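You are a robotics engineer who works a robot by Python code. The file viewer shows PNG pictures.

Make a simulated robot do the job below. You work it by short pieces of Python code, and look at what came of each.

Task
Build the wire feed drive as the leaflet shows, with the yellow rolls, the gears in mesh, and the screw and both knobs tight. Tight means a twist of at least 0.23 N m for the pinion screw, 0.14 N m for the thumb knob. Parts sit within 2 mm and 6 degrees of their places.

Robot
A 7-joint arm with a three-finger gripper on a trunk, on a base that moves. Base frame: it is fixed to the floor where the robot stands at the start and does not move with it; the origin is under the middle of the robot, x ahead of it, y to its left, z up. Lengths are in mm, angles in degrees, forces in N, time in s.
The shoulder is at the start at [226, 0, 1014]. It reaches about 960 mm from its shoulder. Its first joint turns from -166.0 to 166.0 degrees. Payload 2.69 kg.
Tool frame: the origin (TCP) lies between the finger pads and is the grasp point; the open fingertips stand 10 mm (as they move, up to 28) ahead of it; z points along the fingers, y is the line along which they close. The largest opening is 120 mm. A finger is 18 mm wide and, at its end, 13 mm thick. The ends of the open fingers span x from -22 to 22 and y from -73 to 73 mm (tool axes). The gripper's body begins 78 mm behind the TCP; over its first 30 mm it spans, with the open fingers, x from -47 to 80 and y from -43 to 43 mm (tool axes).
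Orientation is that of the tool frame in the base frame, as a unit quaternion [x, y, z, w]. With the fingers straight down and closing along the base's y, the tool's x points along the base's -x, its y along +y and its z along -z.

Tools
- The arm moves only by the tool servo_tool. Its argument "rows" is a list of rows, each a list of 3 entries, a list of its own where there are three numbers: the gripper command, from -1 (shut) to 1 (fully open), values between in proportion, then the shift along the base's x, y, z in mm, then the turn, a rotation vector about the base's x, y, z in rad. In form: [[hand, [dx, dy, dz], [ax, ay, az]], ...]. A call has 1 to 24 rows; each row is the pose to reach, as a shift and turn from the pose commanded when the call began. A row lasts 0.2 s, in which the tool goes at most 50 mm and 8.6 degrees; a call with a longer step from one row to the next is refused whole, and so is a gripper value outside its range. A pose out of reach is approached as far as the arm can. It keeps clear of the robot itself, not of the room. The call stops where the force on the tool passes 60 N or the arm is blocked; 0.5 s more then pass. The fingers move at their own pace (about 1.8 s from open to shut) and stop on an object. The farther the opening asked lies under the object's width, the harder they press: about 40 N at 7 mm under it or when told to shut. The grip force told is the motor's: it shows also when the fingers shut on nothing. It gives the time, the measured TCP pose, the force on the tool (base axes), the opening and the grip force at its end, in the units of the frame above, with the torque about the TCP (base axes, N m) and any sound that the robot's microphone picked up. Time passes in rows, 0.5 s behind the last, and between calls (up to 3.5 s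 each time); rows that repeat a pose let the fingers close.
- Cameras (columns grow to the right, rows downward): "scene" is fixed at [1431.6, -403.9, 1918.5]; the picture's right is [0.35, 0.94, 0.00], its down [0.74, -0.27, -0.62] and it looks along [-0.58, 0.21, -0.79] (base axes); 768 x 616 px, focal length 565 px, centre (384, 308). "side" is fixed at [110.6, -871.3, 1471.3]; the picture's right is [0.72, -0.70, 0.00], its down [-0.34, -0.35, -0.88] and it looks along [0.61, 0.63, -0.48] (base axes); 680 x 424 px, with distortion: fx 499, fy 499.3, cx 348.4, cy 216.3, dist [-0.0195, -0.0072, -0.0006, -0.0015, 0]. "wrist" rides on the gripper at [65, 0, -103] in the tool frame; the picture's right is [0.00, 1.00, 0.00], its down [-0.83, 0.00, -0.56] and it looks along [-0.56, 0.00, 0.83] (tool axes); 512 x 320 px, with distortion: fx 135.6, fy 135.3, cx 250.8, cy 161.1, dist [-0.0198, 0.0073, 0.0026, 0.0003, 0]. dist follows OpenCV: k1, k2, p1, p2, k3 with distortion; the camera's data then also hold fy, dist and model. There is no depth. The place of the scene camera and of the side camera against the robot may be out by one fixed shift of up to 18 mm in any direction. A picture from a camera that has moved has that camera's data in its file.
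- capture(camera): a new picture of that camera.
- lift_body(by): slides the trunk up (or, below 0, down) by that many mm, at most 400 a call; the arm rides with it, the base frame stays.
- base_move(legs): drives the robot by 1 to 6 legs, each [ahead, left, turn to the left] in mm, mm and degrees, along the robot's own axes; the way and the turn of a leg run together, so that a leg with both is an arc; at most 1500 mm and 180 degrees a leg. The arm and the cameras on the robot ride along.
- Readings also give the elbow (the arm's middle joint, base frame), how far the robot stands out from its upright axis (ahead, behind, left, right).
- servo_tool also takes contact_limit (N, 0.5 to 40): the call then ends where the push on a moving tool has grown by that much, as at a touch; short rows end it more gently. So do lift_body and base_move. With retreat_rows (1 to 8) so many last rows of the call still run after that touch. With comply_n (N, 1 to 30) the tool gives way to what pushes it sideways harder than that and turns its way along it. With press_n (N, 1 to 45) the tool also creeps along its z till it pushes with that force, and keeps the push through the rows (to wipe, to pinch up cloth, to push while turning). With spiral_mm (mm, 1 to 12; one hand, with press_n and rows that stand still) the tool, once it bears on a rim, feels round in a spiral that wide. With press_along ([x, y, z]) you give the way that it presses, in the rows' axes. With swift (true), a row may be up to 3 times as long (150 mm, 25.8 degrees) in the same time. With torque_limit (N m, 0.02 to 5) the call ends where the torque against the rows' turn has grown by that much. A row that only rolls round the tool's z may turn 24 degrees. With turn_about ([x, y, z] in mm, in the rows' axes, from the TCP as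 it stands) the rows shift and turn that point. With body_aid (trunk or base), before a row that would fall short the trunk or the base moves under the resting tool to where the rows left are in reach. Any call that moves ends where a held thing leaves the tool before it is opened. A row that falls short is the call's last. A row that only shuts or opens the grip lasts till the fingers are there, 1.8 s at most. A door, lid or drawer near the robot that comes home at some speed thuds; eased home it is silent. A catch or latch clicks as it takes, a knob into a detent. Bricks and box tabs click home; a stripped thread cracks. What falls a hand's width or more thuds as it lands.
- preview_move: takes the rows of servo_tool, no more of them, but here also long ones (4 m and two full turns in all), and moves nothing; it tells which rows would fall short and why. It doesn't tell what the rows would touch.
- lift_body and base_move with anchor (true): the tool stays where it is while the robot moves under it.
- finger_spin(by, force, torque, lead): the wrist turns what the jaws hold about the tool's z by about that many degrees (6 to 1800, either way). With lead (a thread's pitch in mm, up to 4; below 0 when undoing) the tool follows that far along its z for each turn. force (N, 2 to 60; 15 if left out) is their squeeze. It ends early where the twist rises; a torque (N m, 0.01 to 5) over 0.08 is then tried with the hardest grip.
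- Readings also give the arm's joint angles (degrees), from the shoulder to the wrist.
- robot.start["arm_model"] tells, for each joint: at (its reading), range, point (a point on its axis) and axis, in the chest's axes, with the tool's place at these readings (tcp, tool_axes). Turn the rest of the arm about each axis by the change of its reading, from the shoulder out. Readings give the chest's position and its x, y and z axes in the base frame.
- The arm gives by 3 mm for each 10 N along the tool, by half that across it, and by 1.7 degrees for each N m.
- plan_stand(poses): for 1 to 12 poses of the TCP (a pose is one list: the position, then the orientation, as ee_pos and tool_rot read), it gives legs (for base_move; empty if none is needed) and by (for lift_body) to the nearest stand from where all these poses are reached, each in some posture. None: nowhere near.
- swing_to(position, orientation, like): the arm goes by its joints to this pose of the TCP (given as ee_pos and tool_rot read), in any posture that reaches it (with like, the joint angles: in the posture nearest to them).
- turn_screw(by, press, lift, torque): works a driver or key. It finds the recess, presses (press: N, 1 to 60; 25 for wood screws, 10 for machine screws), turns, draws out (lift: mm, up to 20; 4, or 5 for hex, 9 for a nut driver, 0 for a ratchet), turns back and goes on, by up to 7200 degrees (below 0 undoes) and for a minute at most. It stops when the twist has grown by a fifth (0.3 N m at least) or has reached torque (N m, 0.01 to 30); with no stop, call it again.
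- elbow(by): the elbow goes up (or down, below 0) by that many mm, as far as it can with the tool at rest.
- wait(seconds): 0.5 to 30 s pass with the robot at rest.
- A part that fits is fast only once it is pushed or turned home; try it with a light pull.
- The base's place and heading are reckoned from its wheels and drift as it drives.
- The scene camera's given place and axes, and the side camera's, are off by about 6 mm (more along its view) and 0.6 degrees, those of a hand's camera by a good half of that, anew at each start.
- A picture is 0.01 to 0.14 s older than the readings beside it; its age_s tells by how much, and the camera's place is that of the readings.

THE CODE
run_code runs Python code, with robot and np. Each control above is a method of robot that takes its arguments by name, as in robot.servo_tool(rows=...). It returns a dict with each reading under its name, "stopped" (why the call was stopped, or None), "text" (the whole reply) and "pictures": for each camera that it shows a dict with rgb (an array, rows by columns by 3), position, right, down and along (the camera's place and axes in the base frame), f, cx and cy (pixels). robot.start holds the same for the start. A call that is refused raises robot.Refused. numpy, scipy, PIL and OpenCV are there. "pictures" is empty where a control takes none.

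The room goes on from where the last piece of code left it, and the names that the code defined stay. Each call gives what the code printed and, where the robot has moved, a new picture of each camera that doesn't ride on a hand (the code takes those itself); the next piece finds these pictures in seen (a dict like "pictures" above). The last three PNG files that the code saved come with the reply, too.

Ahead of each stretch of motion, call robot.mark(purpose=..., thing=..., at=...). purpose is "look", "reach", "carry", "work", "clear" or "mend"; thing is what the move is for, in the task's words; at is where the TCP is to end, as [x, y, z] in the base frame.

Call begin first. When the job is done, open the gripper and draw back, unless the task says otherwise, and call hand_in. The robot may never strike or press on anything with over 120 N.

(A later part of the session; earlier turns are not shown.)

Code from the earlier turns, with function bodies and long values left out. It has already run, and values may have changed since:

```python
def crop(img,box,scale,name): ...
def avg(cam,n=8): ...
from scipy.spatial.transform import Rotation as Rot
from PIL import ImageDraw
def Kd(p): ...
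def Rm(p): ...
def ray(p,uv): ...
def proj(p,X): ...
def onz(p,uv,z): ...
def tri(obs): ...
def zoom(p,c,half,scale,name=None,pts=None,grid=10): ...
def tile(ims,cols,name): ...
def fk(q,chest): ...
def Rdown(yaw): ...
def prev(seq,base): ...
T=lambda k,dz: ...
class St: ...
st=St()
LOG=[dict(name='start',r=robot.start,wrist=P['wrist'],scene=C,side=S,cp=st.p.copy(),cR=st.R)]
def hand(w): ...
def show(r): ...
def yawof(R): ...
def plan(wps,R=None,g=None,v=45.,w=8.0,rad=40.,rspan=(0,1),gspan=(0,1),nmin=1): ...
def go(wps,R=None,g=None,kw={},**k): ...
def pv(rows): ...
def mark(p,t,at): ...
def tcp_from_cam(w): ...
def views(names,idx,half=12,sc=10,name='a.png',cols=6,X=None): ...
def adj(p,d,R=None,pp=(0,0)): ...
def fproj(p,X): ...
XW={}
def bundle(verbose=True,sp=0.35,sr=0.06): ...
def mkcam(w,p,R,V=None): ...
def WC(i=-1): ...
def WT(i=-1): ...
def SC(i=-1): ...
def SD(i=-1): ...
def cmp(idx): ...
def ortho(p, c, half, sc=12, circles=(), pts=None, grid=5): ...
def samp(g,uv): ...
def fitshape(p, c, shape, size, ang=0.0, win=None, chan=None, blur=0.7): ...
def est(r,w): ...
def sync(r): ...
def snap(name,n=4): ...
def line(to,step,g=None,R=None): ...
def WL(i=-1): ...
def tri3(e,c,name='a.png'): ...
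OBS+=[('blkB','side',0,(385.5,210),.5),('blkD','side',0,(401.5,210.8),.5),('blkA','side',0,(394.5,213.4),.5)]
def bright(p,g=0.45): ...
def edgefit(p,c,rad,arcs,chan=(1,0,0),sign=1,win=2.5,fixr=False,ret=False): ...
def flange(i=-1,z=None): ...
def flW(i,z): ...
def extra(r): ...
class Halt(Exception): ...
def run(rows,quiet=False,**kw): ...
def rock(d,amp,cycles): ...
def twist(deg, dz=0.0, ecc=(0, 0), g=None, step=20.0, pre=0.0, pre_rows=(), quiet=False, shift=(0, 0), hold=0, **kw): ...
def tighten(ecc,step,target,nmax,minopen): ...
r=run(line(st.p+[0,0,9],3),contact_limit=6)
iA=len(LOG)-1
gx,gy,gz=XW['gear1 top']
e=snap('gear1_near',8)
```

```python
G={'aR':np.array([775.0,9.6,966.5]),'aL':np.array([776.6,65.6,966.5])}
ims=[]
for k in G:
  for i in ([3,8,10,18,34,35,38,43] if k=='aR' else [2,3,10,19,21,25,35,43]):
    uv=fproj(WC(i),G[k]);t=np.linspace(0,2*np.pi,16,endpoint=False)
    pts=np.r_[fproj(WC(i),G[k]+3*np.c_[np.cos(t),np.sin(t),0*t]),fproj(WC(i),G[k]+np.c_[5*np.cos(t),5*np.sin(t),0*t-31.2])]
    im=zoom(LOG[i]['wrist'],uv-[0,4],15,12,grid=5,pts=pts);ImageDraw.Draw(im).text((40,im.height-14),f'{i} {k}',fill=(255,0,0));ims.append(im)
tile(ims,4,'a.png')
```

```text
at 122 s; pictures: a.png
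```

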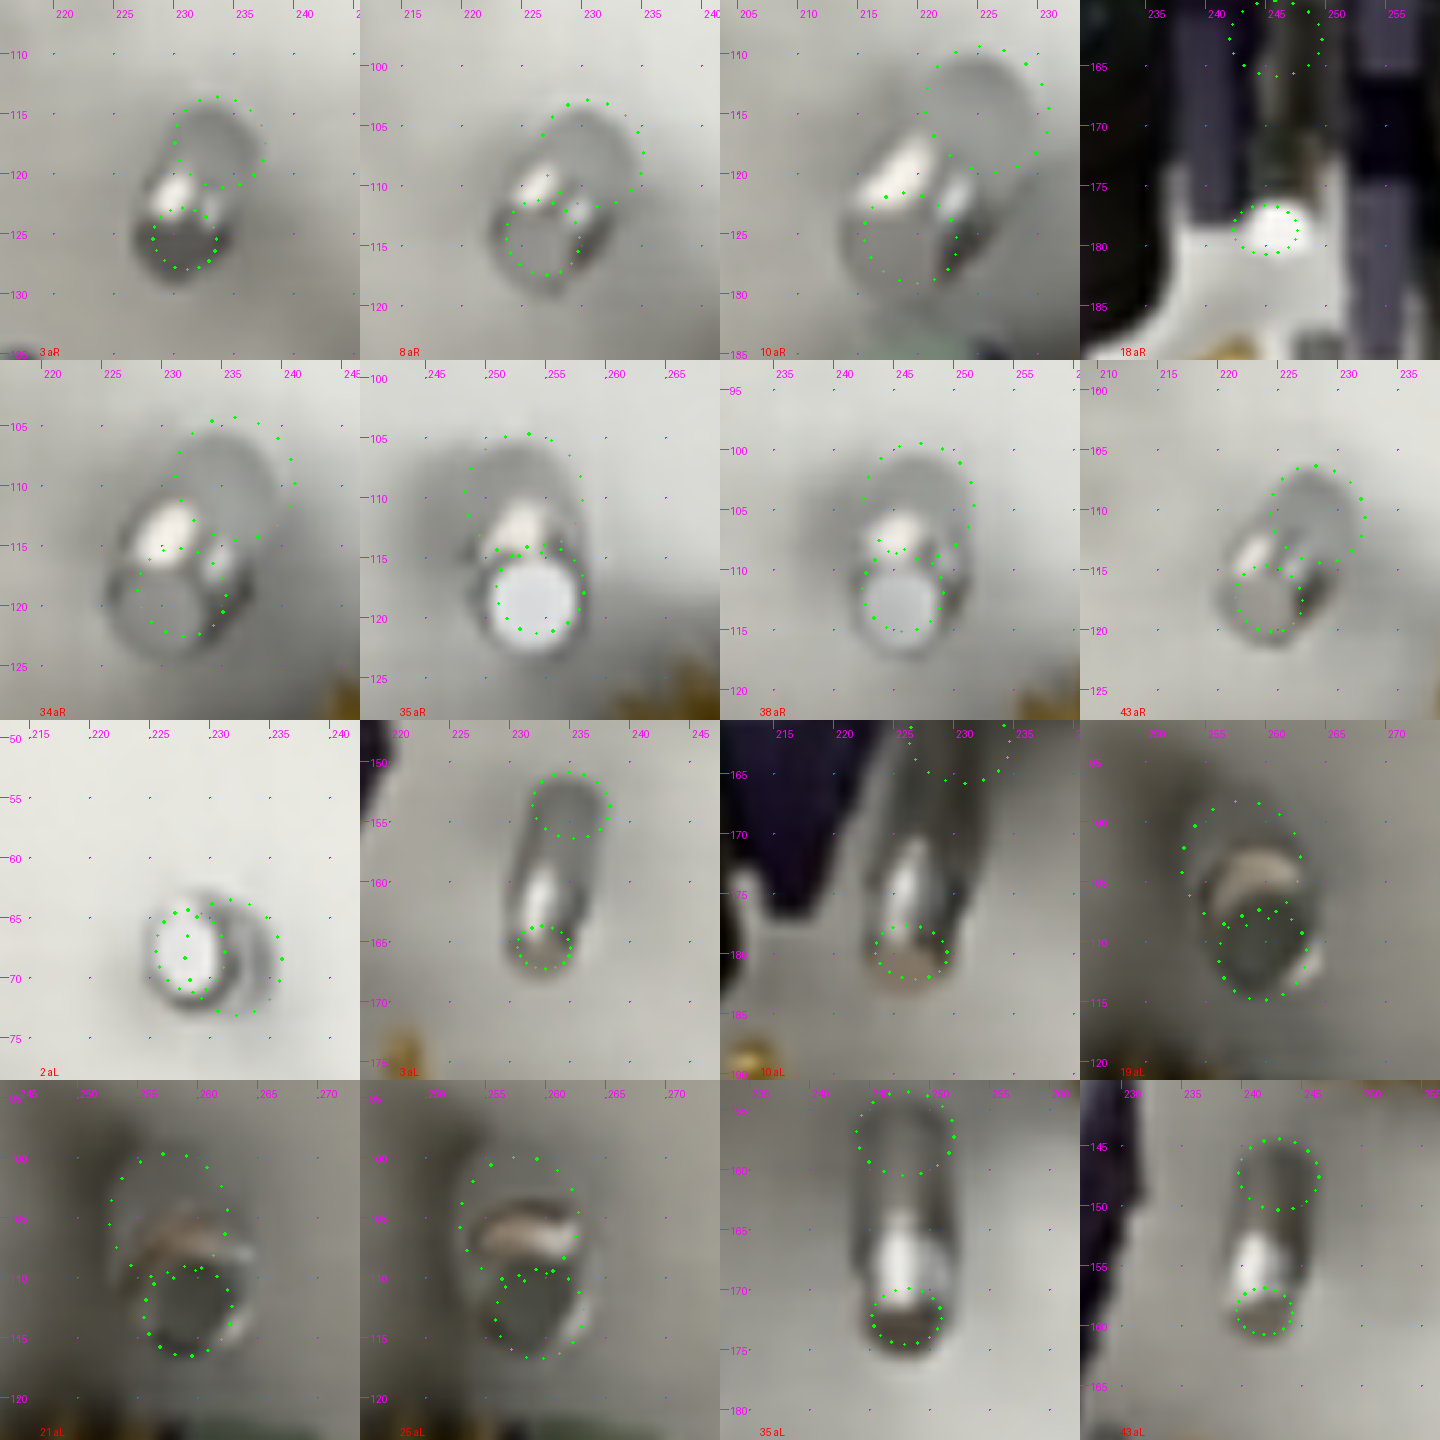

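```python
for k,L in {'aR':[(3,(230.5,125.8)),(8,(226.5,116.0)),(10,(218.3,126.2)),(18,(246.1,178.7)),(35,(253.9,118.9)),(38,(245.5,112.8)),(43,(223.9,117.8))],
            'aL':[(2,(228.2,67.8)),(3,(232.8,165.9)),(10,(226.3,180.9)),(19,(258.9,110.6)),(21,(259.2,112.6)),(25,(258.8,112.8)),(35,(247.2,173.0)),(43,(241.9,159.2))]}.items():
    XW[k]=G[k]
    for i,uv in L: OBS.append((k,'wrist',i,uv,0.25))
fg=fitshape(WC(44),[gx,gy,gz],'disc',10,win=2.2);print(fg)
OBS.append(('gear1 top','wrist',44,tuple(fproj(WC(44),np.r_[fg[:2],gz])),0.3))
bundle(['wrist','aR','aL','shaft top','gear1 top','gear2 top',43,44,10],sp=0.5,sr=0.08)
print(np.linalg.norm((XW['aR']-XW['shaft top'])[:2]),np.linalg.norm((XW['aL']-XW['shaft top'])[:2]),np.linalg.norm((XW['aL']-XW['aR'])[:2]))
def gearpts(c,N,ph,z,rt):
    t=np.radians(ph+360/N*np.arange(N));return np.c_[c[0]+rt*np.cos(t),c[1]+rt*np.sin(t),np.full(N,z)]
def phase(p,c,N,rt,arc,chan,sign):
    g=p['rgb'].astype(float)@np.array(chan,float);th=np.radians(np.arange(arc[0],arc[1],.5));rs=np.linspace(rt-2.8,rt-1,5)
    X=np.stack([c[0]+np.cos(th)[:,None]*rs,c[1]+np.sin(th)[:,None]*rs,np.full((len(th),5),c[2])],-1)
    I=sign*samp(g,fproj(p,X)).mean(1);I=I-np.polyval(np.polyfit(th,I,2),th)
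    z=(I*np.hanning(len(th))*np.exp(1j*N*th)).sum()
    return (np.degrees(np.angle(z))/N)%(360/N),abs(z)/len(th)*4
s=XW['shaft top']
print('pinion',phase(WC(43),s,16,18,(10,130),[1,0,-1],1),phase(WC(43),s,16,18,(190,310),[1,0,-1],1),'before',phase(WC(10),s,16,18,(30,150),[1,0,-1],1))
g1=XW['gear1 top'];ph=phase(WC(44),[g1[0],g1[1],870],20,22,(35,145),[0,0,1],-1);print('gear',ph)
tile([ortho(WC(43),s,28,12,circles=[8.7],pts=gearpts(s,16,-3,945,18)),ortho(bright(WC(44),.7),[g1[0],g1[1],870],28,12,pts=gearpts(g1,20,ph[0],870,22)),ortho(bright(WC(44),.7),g1,28,12,circles=[5,11])],2,'a.png')
```

```text
[975.12 149.44  10.72   0.     0.81  11.15]
wrist [-1.86  1.98 -0.07  0.29  0.07 -0.36] +- [0.34 0.38 0.61 0.15 0.15 0.1 ]
('f', 10) [-0.14  0.33 -0.24  0.    0.   -0.02] +- [0.22 0.29 0.42 0.08 0.08 0.08]
('f', 43) [-0.02  0.39  0.03  0.    0.    0.  ] +- [0.28 0.3  0.45 0.08 0.08 0.08]
('f', 44) [ 0.31 -0.06 -0.02 -0.   -0.01  0.  ] +- [0.43 0.42 0.49 0.08 0.08 0.08]
('X', 'aL') [776.54  66.15 967.37] +- [0.21 0.23 0.56]
('X', 'aR') [775.3   10.35 967.4 ] +- [0.24 0.28 0.81]
('X', 'gear1 top') [975.53 149.58 880.53] +- [0.48 0.62 1.03]
('X', 'gear2 top') [1215.07  174.66  880.47] +- [0.79 1.   1.52]
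('X', 'shaft top') [753.25  38.72 945.09] +- [0.23 0.28 0.47]
chi2 152.46718469735396 dof 188
  big ('pad', -1, -9, 1, 120.2, 'wrist', 3) [-0.04  1.4 ]
  big ('pad', -1, -9, 1, 60.6, 'wrist', 3) [0.84 1.34]
35.937232417129124 35.983524793320335 55.81864042808719
pinion (np.float64(21.843896696171026), np.float64(6.541691083430192)) (np.float64(19.824490977656417), np.float64(9.135356700727357)) before (np.float64(21.587873873836898), np.float64(14.529265413015944))
gear (np.float64(13.236299188753598), np.float64(9.692412653200478))
at 122 s; pictures: a.png
```

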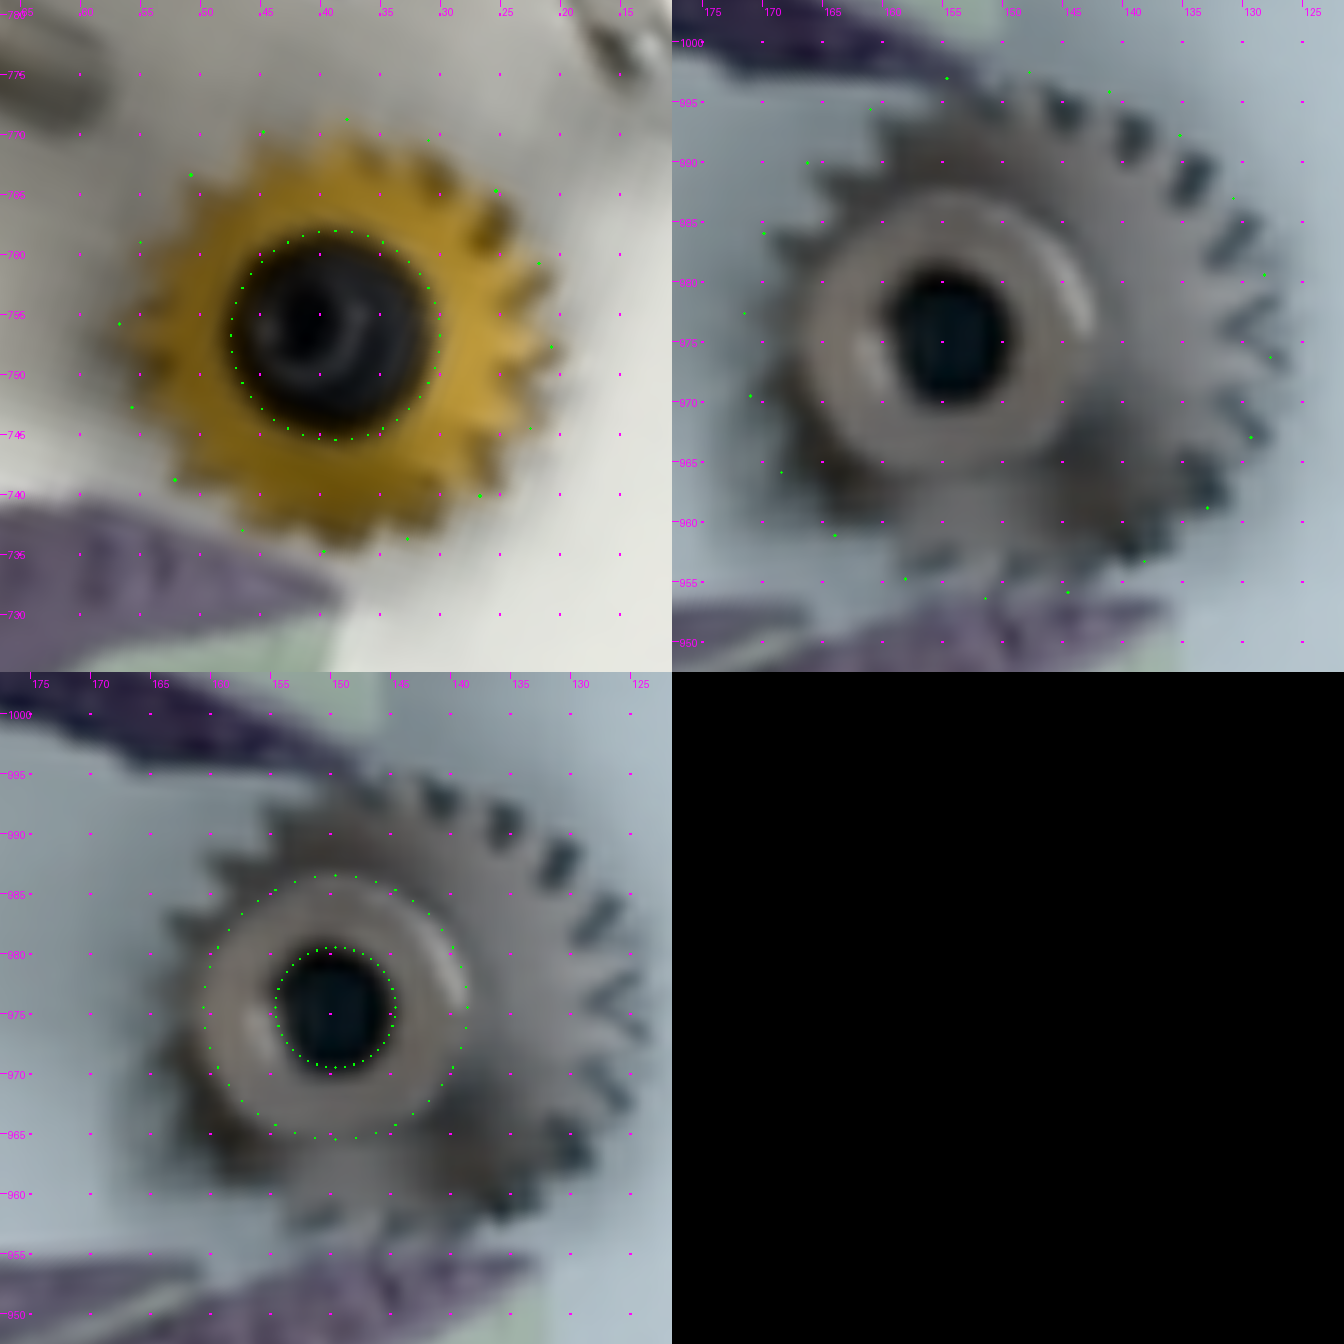

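```python
p=np.array([g1[0]+0.4,g1[1]-0.3,900.6])
r=run(line(p,5),contact_limit=6)
assert not r['stopped']
r=run([(13,st.p,st.R)]*2)
e=snap('gear1_grip',8)
def gear_in_hand(i=-1):
    z=880.5-LOG[i]['p'][2];w=WL(i)
    f=fitshape(w,[0,0,z],'disc',10,win=2.2)
    a=phase(w,[f[0],f[1],z-10.5],20,22,(50,130),[0,0,1],-1)
    b=phase(w,[f[0],f[1],z-20.5],20,22,(225,315),[0,0,1],-1)
    print('centre',f,'z',z,'phase far',a,'near',b)
    tile([ortho(bright(w,.7),[f[0],f[1],z-10.5],28,12,pts=gearpts(f,20,a[0],0,22)),ortho(bright(w,.7),[f[0],f[1],z],28,12,circles=[5,11])],2,'a.png')
    return f,a,b
f,a,b=gear_in_hand()
```

```text
t: 122.8 | ee_pos: [976.0, 151.4, 900.0] | tool_rot: [0.708, -0.706, -0.002, 0.001] | force: [0.0, -1.1, -0.4] | moment: [0.0, 0.0, -0.02] | opening: 35.9 | grasp_force: 0.1 | joint angles: [-74.3, 104.9, 82.9, 107.3, 73.6, 92.4, 55.7] | elbow: [656.7, 324.6, 1113.7]
   >> joints allow a turn about the tool's z of: [120.0, -110.0]
   >> stops so far: 2, the hardest at 75 N
t: 124.2 | ee_pos: [975.9, 151.4, 900.0] | tool_rot: [0.708, -0.706, -0.002, 0.001] | force: [0.2, -0.9, 0.4] | moment: [0.02, -0.02, -0.01] | opening: 21.6 | grasp_force: 38.5 | joint angles: [-74.3, 104.9, 82.9, 107.3, 73.6, 92.4, 55.8] | elbow: [659.5, 323.4, 1112.0]
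   >> mean force: [0.03, 0.09, -0.13]
   >> joints allow a turn about the tool's z of: [120.0, -110.0]
   >> stops so far: 2, the hardest at 75 N
[45] gear1_grip: cmd [975.93 149.28 900.6 ] yaw 90.00 | est [975.75 151.61 899.84] yaw 90.13 tilt [-0.24  0.11]
centre [-46376.6  -21142.29  44102.42      0.     1363.05     31.67] z -19.336565070797405 phase far (np.float64(13.69844456259429), np.float64(2.958086576239566e-17)) near (np.float64(14.01453018046753), np.float64(3.322443851940358e-16))
at 124 s; pictures: scene, side, a.png
```

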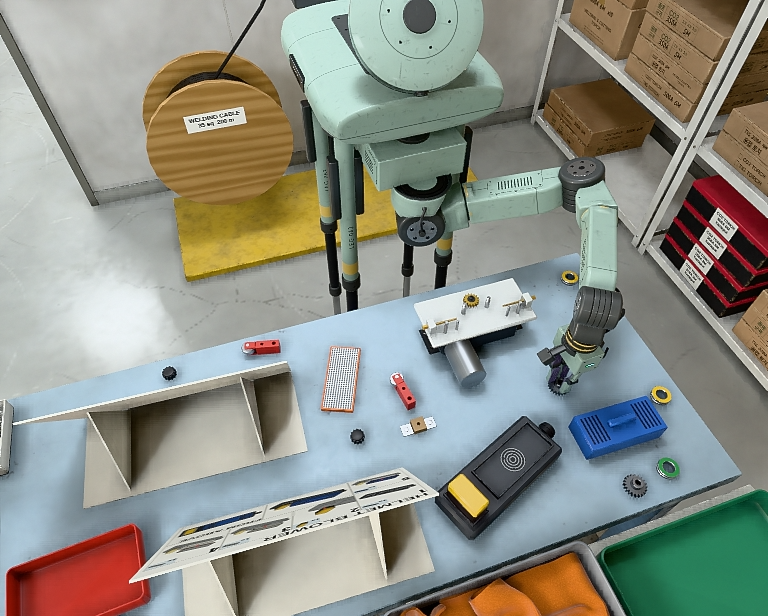

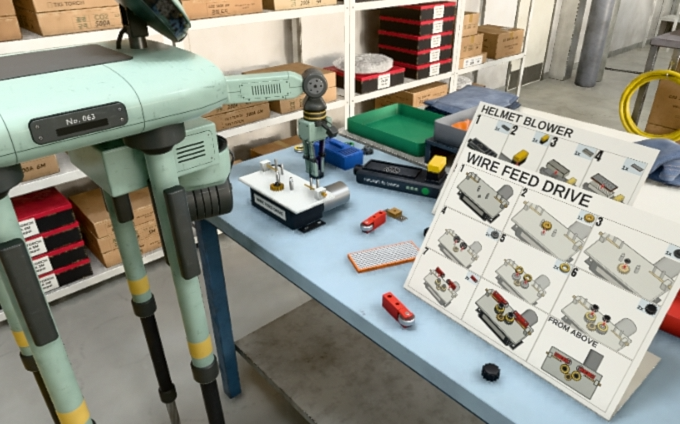

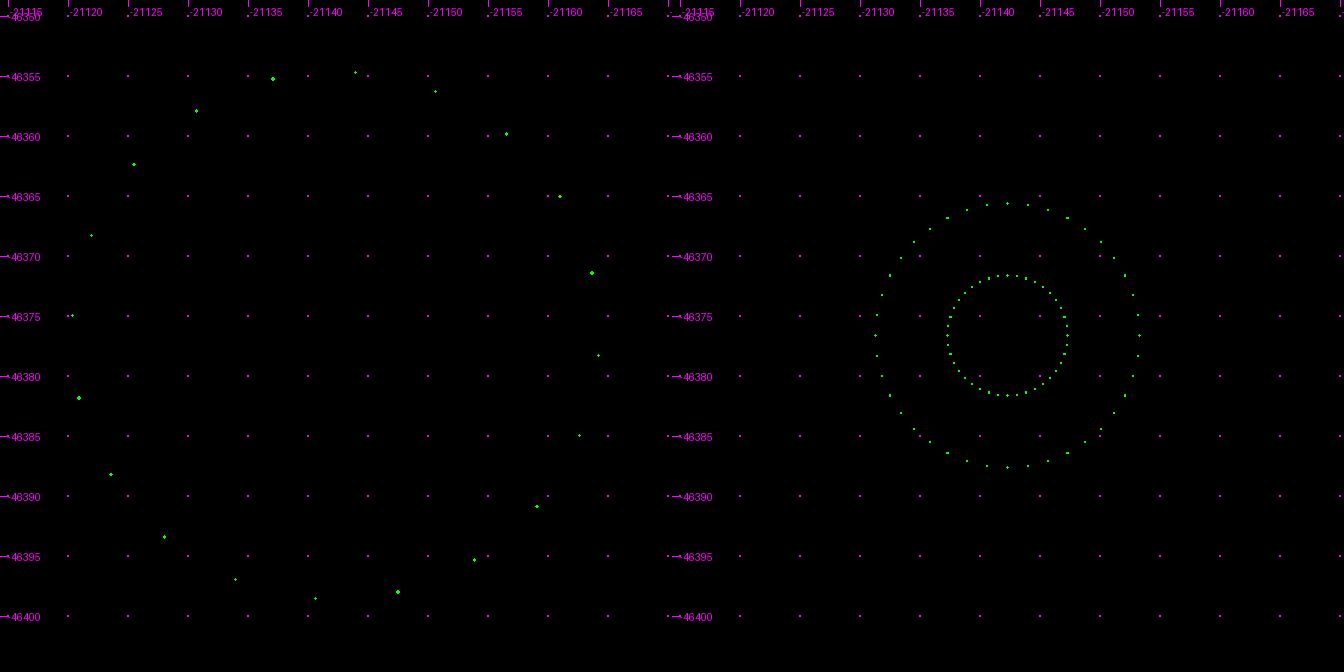

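```python
def gear_in_hand(i=-1,c0=(0,-1.5),z=None):
    z=880.5-LOG[i]['p'][2] if z is None else z;w=WL(i)
    f=edgefit(w,[c0[0],c0[1],z],5.3,[(0,360)],chan=(1,1,0),win=2.2)
    a=phase(w,[f[0],f[1],z-10.5],20,22,(50,130),[0,0,1],-1)
    b=phase(w,[f[0],f[1],z-20.5],20,22,(225,315),[0,0,1],-1)
    print('centre',f,'z',z,'phase far',a,'near',b)
    tile([ortho(bright(w,.7),[f[0],f[1],z-10.5],28,10,pts=gearpts(f,20,a[0],0,22)),ortho(bright(w,.7),[f[0],f[1],z],28,10,circles=[5,11]),ortho(bright(w,.7),[f[0],f[1],z-20.5],28,10,pts=gearpts(f,20,a[0],0,22))],3,'a.png')
    return f,a,b
f,a,b=gear_in_hand()
```

```text
centre [-0.06 -1.23  5.42  0.14] z -19.336565070797405 phase far (np.float64(12.34450093985059), np.float64(12.752615198768911)) near (np.float64(12.179415605725351), np.float64(9.95945730106222))
at 124 s; pictures: a.png
```

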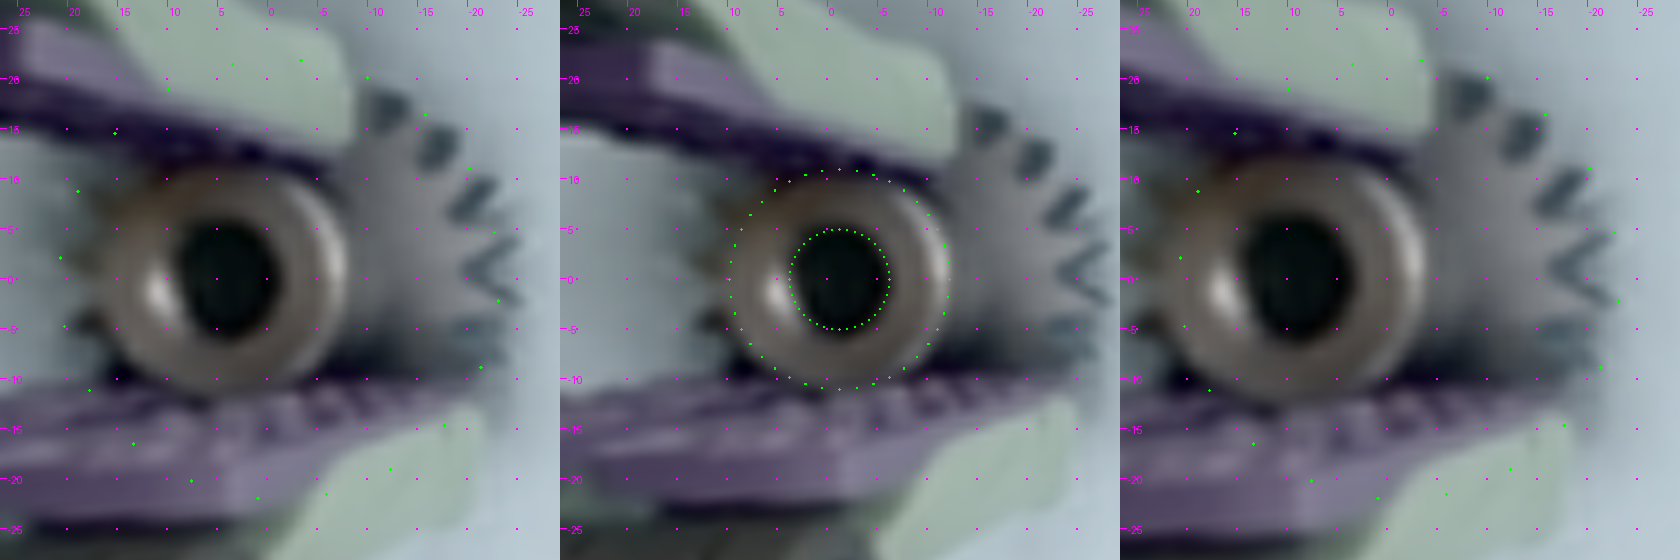

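```python
def tcp_for(target,inhand,yaw,z):
    d=Rot.from_euler('z',yaw-90,degrees=True).apply([inhand[0],inhand[1],0]);return np.array([target[0]-d[0],target[1]-d[1],z])
ih=(-0.1,-1.0);yw=141.5
pt=tcp_for(XW['aL'],ih,yw,975.1)
mark('carry','gear',pt)
go([np.r_[st.p[:2]+[-8,-3],1000],(880,110,1035),np.r_[pt[:2],1035],np.r_[pt[:2],1014]],R=yw,rad=40,v=40,rspan=(0.1,0.9))
e=snap('gear1_over',8);print('target',pt)
f,a,b=gear_in_hand(z=-19.34)
tri3(e,XW['aL'],'b.png')
```

```text
t: 126.9 | ee_pos: [774.9, 64.8, 1014.1] | tool_rot: [0.944, -0.33, -0.001, 0.0] | force: [-0.3, 0.6, 0.0] | moment: [0.0, 0.01, 0.02] | opening: 21.6 | grasp_force: 38.9 | joint angles: [-93.0, 110.9, 50.9, 134.3, 47.3, 100.0, -14.1] | elbow: [540.7, 330.8, 1164.5]
   >> joints allow a turn about the tool's z of: [200.0, 0.0]
   >> stops so far: 2, the hardest at 75 N
[46] gear1_over: cmd [ 775.82   66.85 1014.  ] yaw 141.50 | est [ 775.58   66.5  1014.6 ] yaw 141.48 tilt [-0.07  0.03]
target [775.82  66.85 975.1 ]
centre [-0.06 -1.36  5.55  0.15] z -19.34 phase far (np.float64(12.610760259998699), np.float64(34.286233100334826)) near (np.float64(12.537974958040554), np.float64(18.315219054654797))
at 127 s; pictures: scene, side, a.png, b.png
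```

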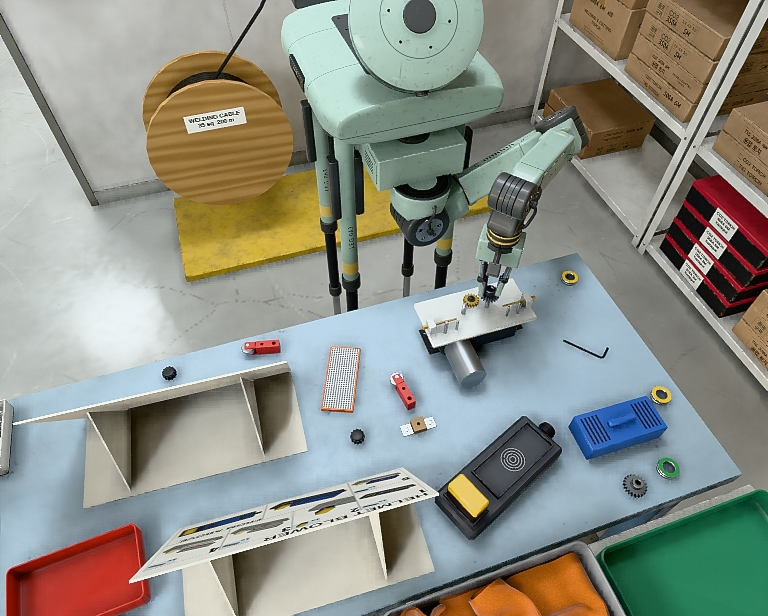

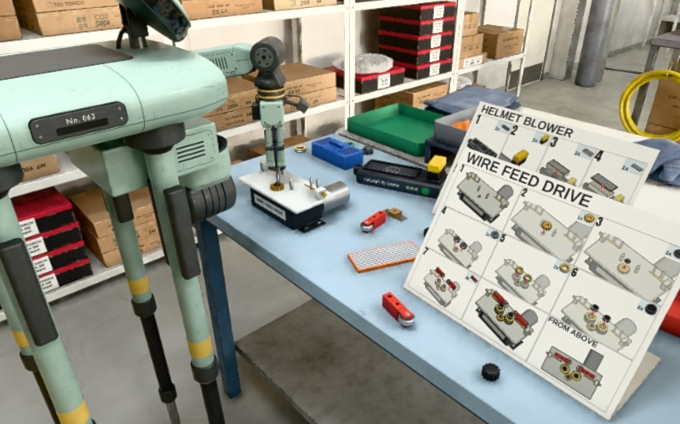

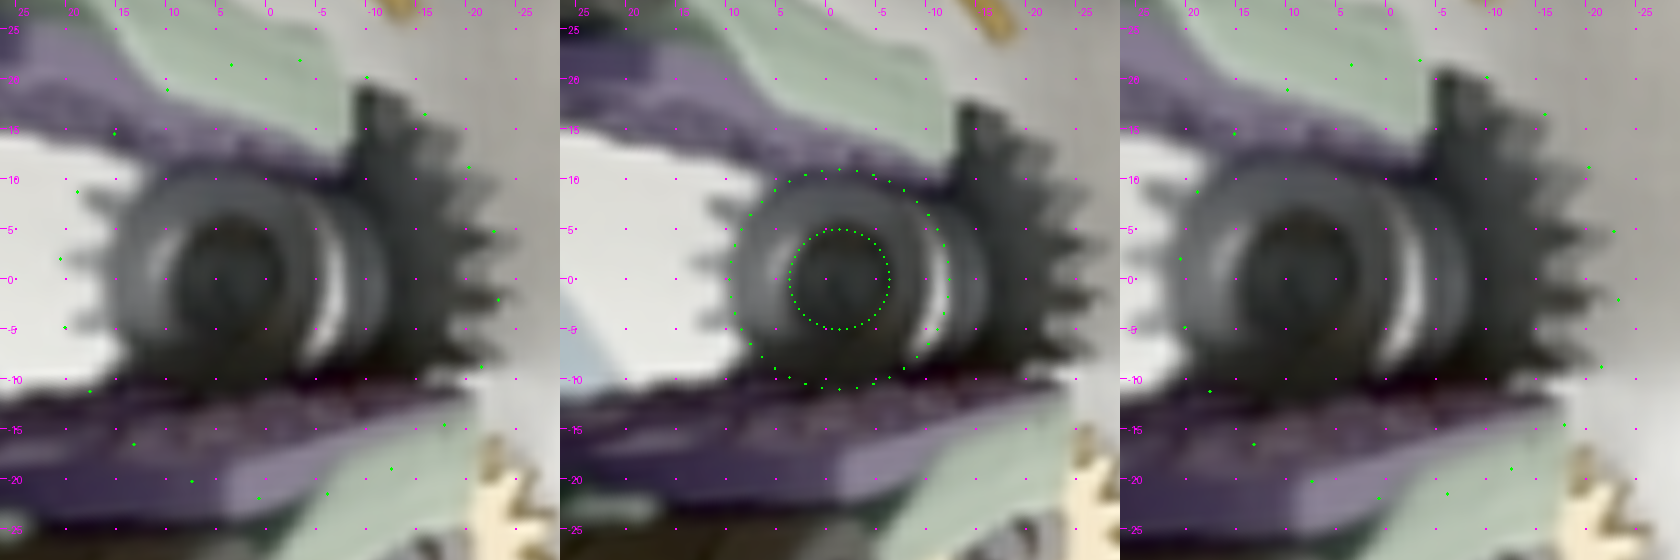

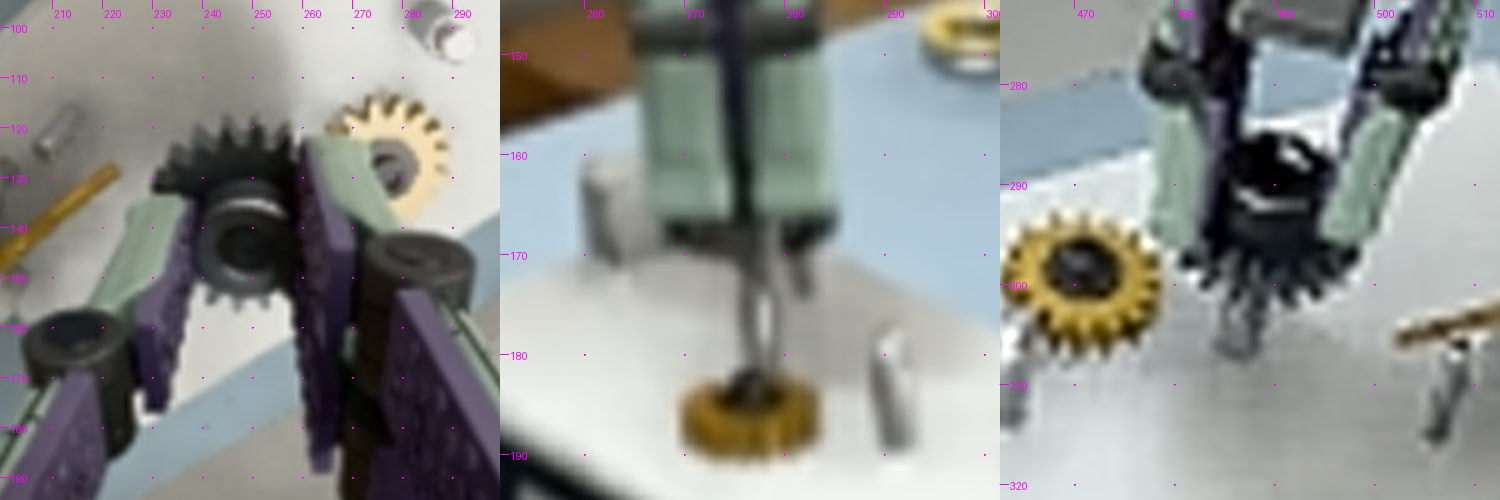

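```python
def down(zs,xy=None,R=None,limit=6):
    xy=st.p[:2] if xy is None else xy;R=st.R if R is None else R
    return run([(st.g,np.r_[xy[:2],z],R) for z in zs],contact_limit=limit)
r=down([1010,1006,1002,998,994,990,987,985,983,980.5,978,976.5,975,973.5,972,970.5],R=Rdown(141.3))
e=snap('gear1_down',8)
tri3(e,XW['aL']-[0,0,20])
```

```text
t: 130.5 | ee_pos: [775.6, 66.9, 973.8] | tool_rot: [0.944, -0.33, -0.001, 0.001] | force: [0.3, 0.2, -0.4] | moment: [-0.04, 0.02, -0.01] | opening: 21.6 | grasp_force: 38.8 | joint angles: [-93.3, 108.4, 55.7, 138.9, 52.0, 96.6, -14.9] | elbow: [541.7, 336.1, 1145.9]
   >> joints allow a turn about the tool's z of: [200.0, -10.0]
   >> stops so far: 2, the hardest at 75 N
   >> stopped in row 16: the force on the tool changed by as much as was asked; the commanded pose now lies on the row's line, as far along as the tool got
   STOPPED stopped in row 16: the force on the tool changed by as much as was asked; the commanded pose now lies on the row's line, as far along as the tool got
[47] gear1_down: cmd [775.82  66.85 974.26] yaw 141.30 | est [775.9   67.45 974.26] yaw 141.49 tilt [-0.12 -0.02]
at 130 s; pictures: scene, side, a.png
```

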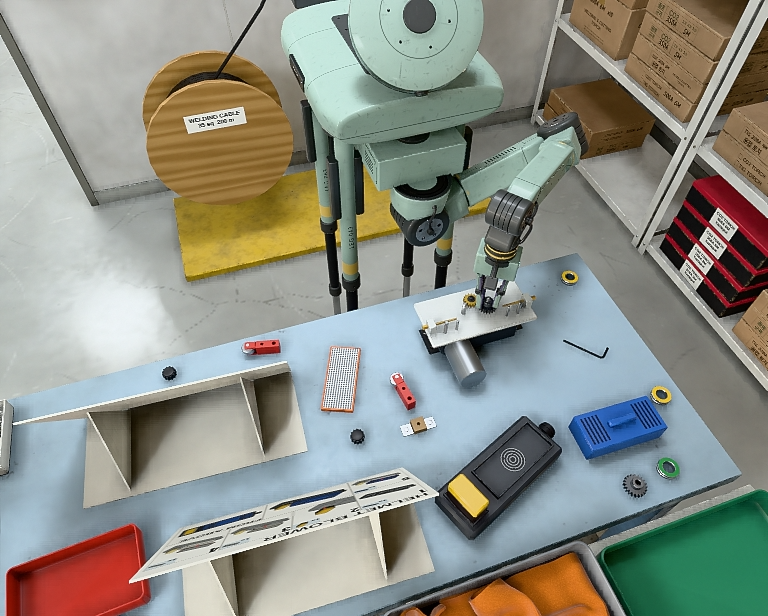

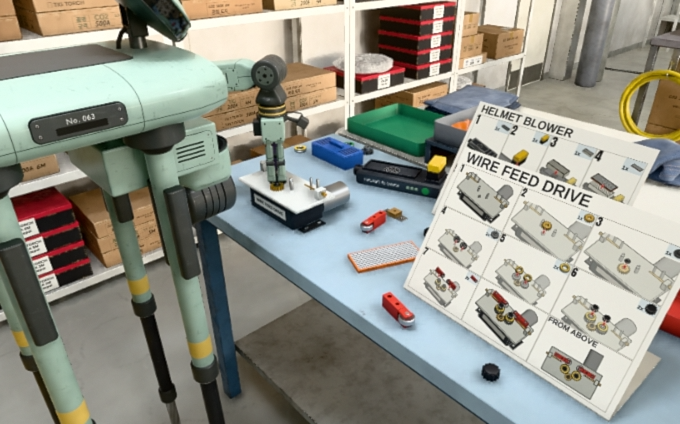

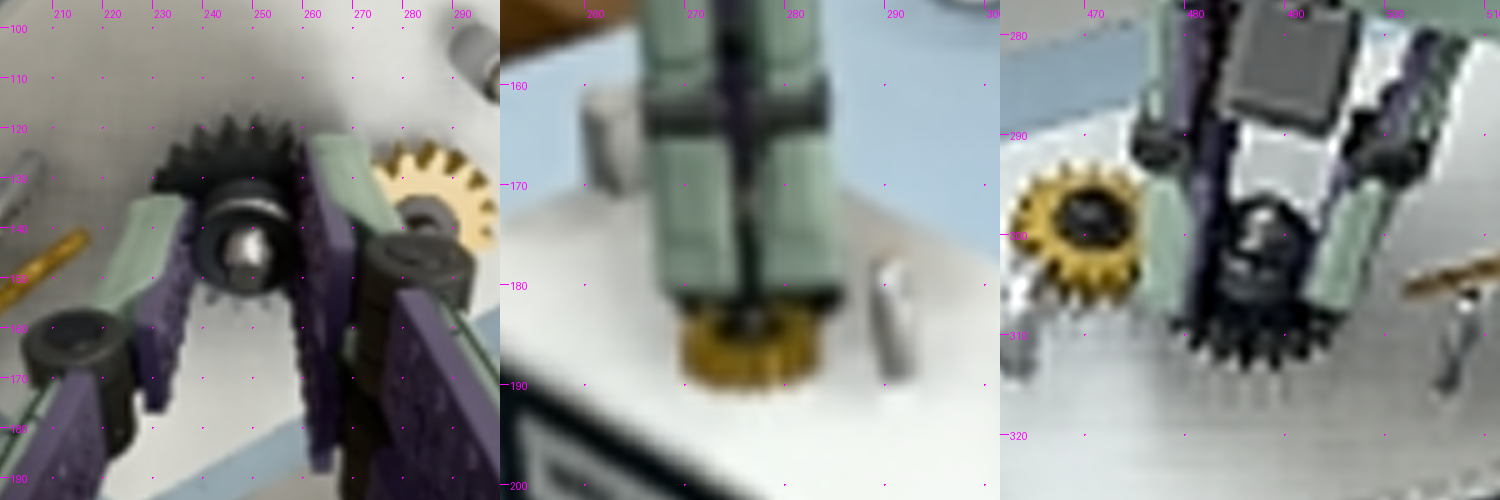

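```python
def release(g,thing):
    mark('clear',thing,st.p+[0,0,40])
    r=run([(g,st.p+[0,0,0.3],st.R)],quiet=True);print('release',r['force'],r['opening'],r['grasp_force'])
    assert np.linalg.norm(r['force'])<5 and r['grasp_force']<3
release(28,'gear')
g2=XW['gear2 top']
rows=plan([st.p+[0,0,50],(g2[0]-25,g2[1]-5,995),(g2[0],g2[1],950),(g2[0],g2[1],920)],R=90,g=36,gspan=(0.25,1),rspan=(0.12,0.9),rad=25)
pv(rows)
mark('reach','gear',[g2[0],g2[1],900])
run(rows)
e=snap('gear2_near',8)
fg=edgefit(WC(),g2,5.3,[(0,360)],chan=(1,1,0),win=2.5);print(fg)
tile([zoom(bright(e['wrist'],.7),(249,138),45,8),ortho(bright(WC(),.7),[fg[0],fg[1],880.5],30,12,circles=[5,11]),zoom(e['side'],(280,180),24,15),zoom(e['scene'],(476,303),30,12)],2,'a.png')
```

```text
release [-0.4, 0.4, -1.1] 27.6 0.1
every row is in reach
t: 135.1 | ee_pos: [1213.4, 173.6, 919.0] | tool_rot: [-0.707, 0.707, 0.001, 0.001] | force: [-0.8, -1.2, -0.1] | moment: [0.03, 0.03, 0.0] | opening: 35.5 | grasp_force: 0.0 | joint angles: [-28.2, 100.9, 87.3, 27.3, 87.4, 100.9, 90.4] | elbow: [858.2, 135.4, 1083.3]
   >> joints allow a turn about the tool's z of: [80.0, -260.0]
   >> stops so far: 2, the hardest at 75 N
[48] gear2_near: cmd [1215.07  174.66  920.  ] yaw 90.00 | est [1213.57  174.33  919.18] yaw 90.01 tilt [-0.01  0.17]
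[1214.14  174.22    5.17    0.18]
at 135 s; pictures: scene, side, a.png
```

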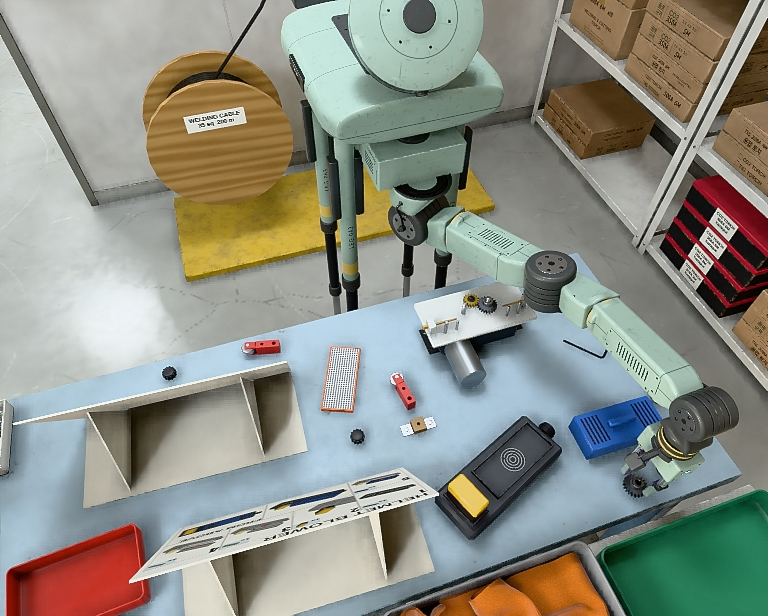

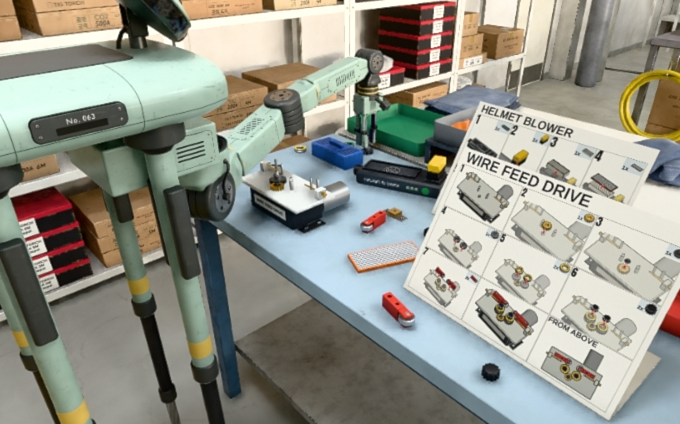

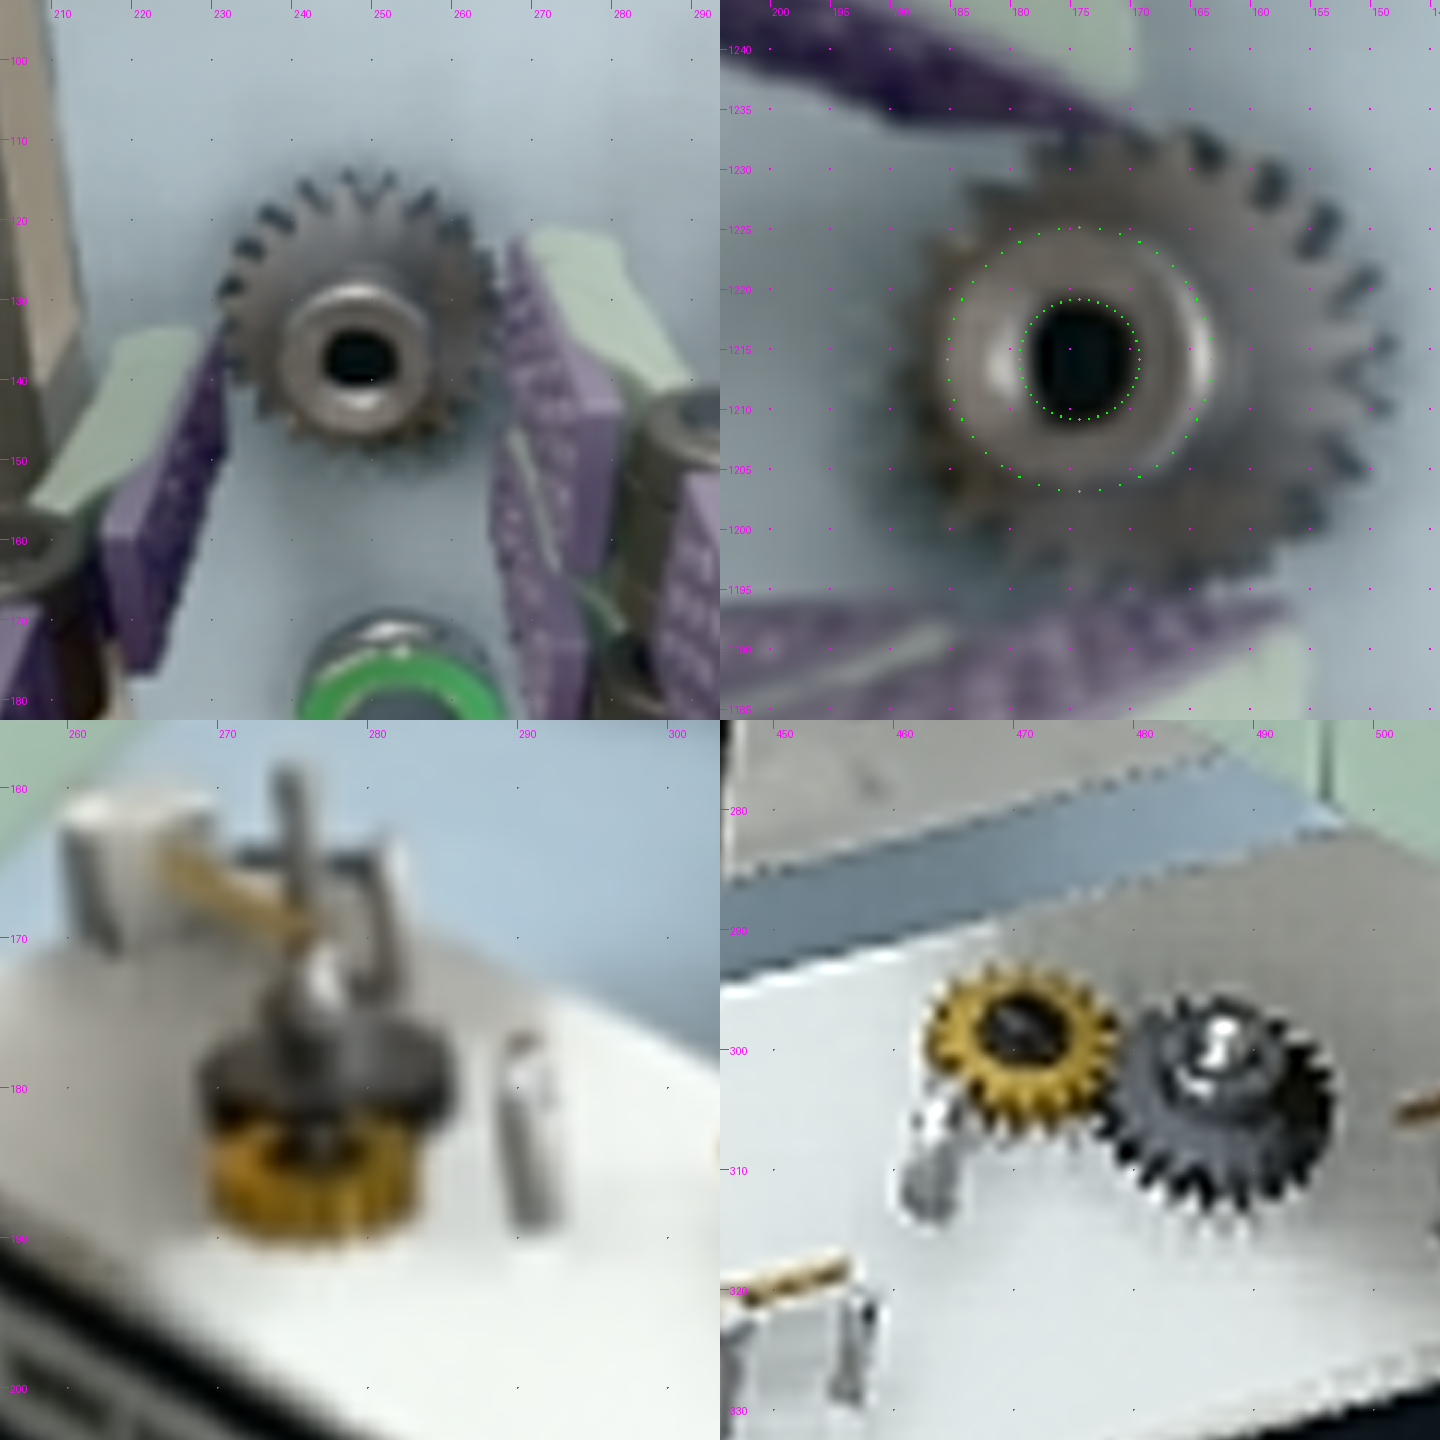

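```python
p=np.array([1215.4,174.5,901])
r=run(line(p,5),contact_limit=6)
assert not r['stopped']
r=run([(13,st.p,st.R)]*2)
e=snap('gear2_grip',8)
f,a,b=gear_in_hand(c0=(0,0));zg2=e['p'][2]
```

```text
t: 136.4 | ee_pos: [1214.4, 175.2, 901.1] | tool_rot: [-0.707, 0.707, 0.002, 0.0] | force: [-0.3, 0.0, 0.1] | moment: [0.04, -0.02, 0.02] | opening: 35.5 | grasp_force: 0.2 | joint angles: [-29.0, 99.4, 87.6, 29.0, 87.6, 99.5, 89.7] | elbow: [861.8, 142.0, 1077.3]
   >> joints allow a turn about the tool's z of: [80.0, -260.0]
   >> stops so far: 2, the hardest at 75 N
t: 137.5 | ee_pos: [1214.4, 175.2, 901.0] | tool_rot: [-0.707, 0.707, 0.001, 0.001] | force: [-0.1, -0.1, -0.1] | moment: [-0.01, 0.01, 0.04] | opening: 21.3 | grasp_force: 32.7 | joint angles: [-29.1, 99.4, 87.6, 29.1, 87.6, 99.4, 89.6] | elbow: [860.8, 142.3, 1075.1]
   >> mean force: [0.1, -0.19, -0.27]
   >> joints allow a turn about the tool's z of: [80.0, -260.0]
   >> stops so far: 2, the hardest at 75 N
[49] gear2_grip: cmd [1215.4  174.5  901. ] yaw 90.00 | est [1215.02  176.04  900.62] yaw 89.99 tilt [0.   0.13]
centre [-0.53 -1.    5.38  0.08] z -20.124738088103072 phase far (np.float64(6.642876699632434), np.float64(0.6454252332989726)) near (np.float64(7.958093725866294), np.float64(12.118898918223223))
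at 138 s; pictures: scene, side, a.png
```

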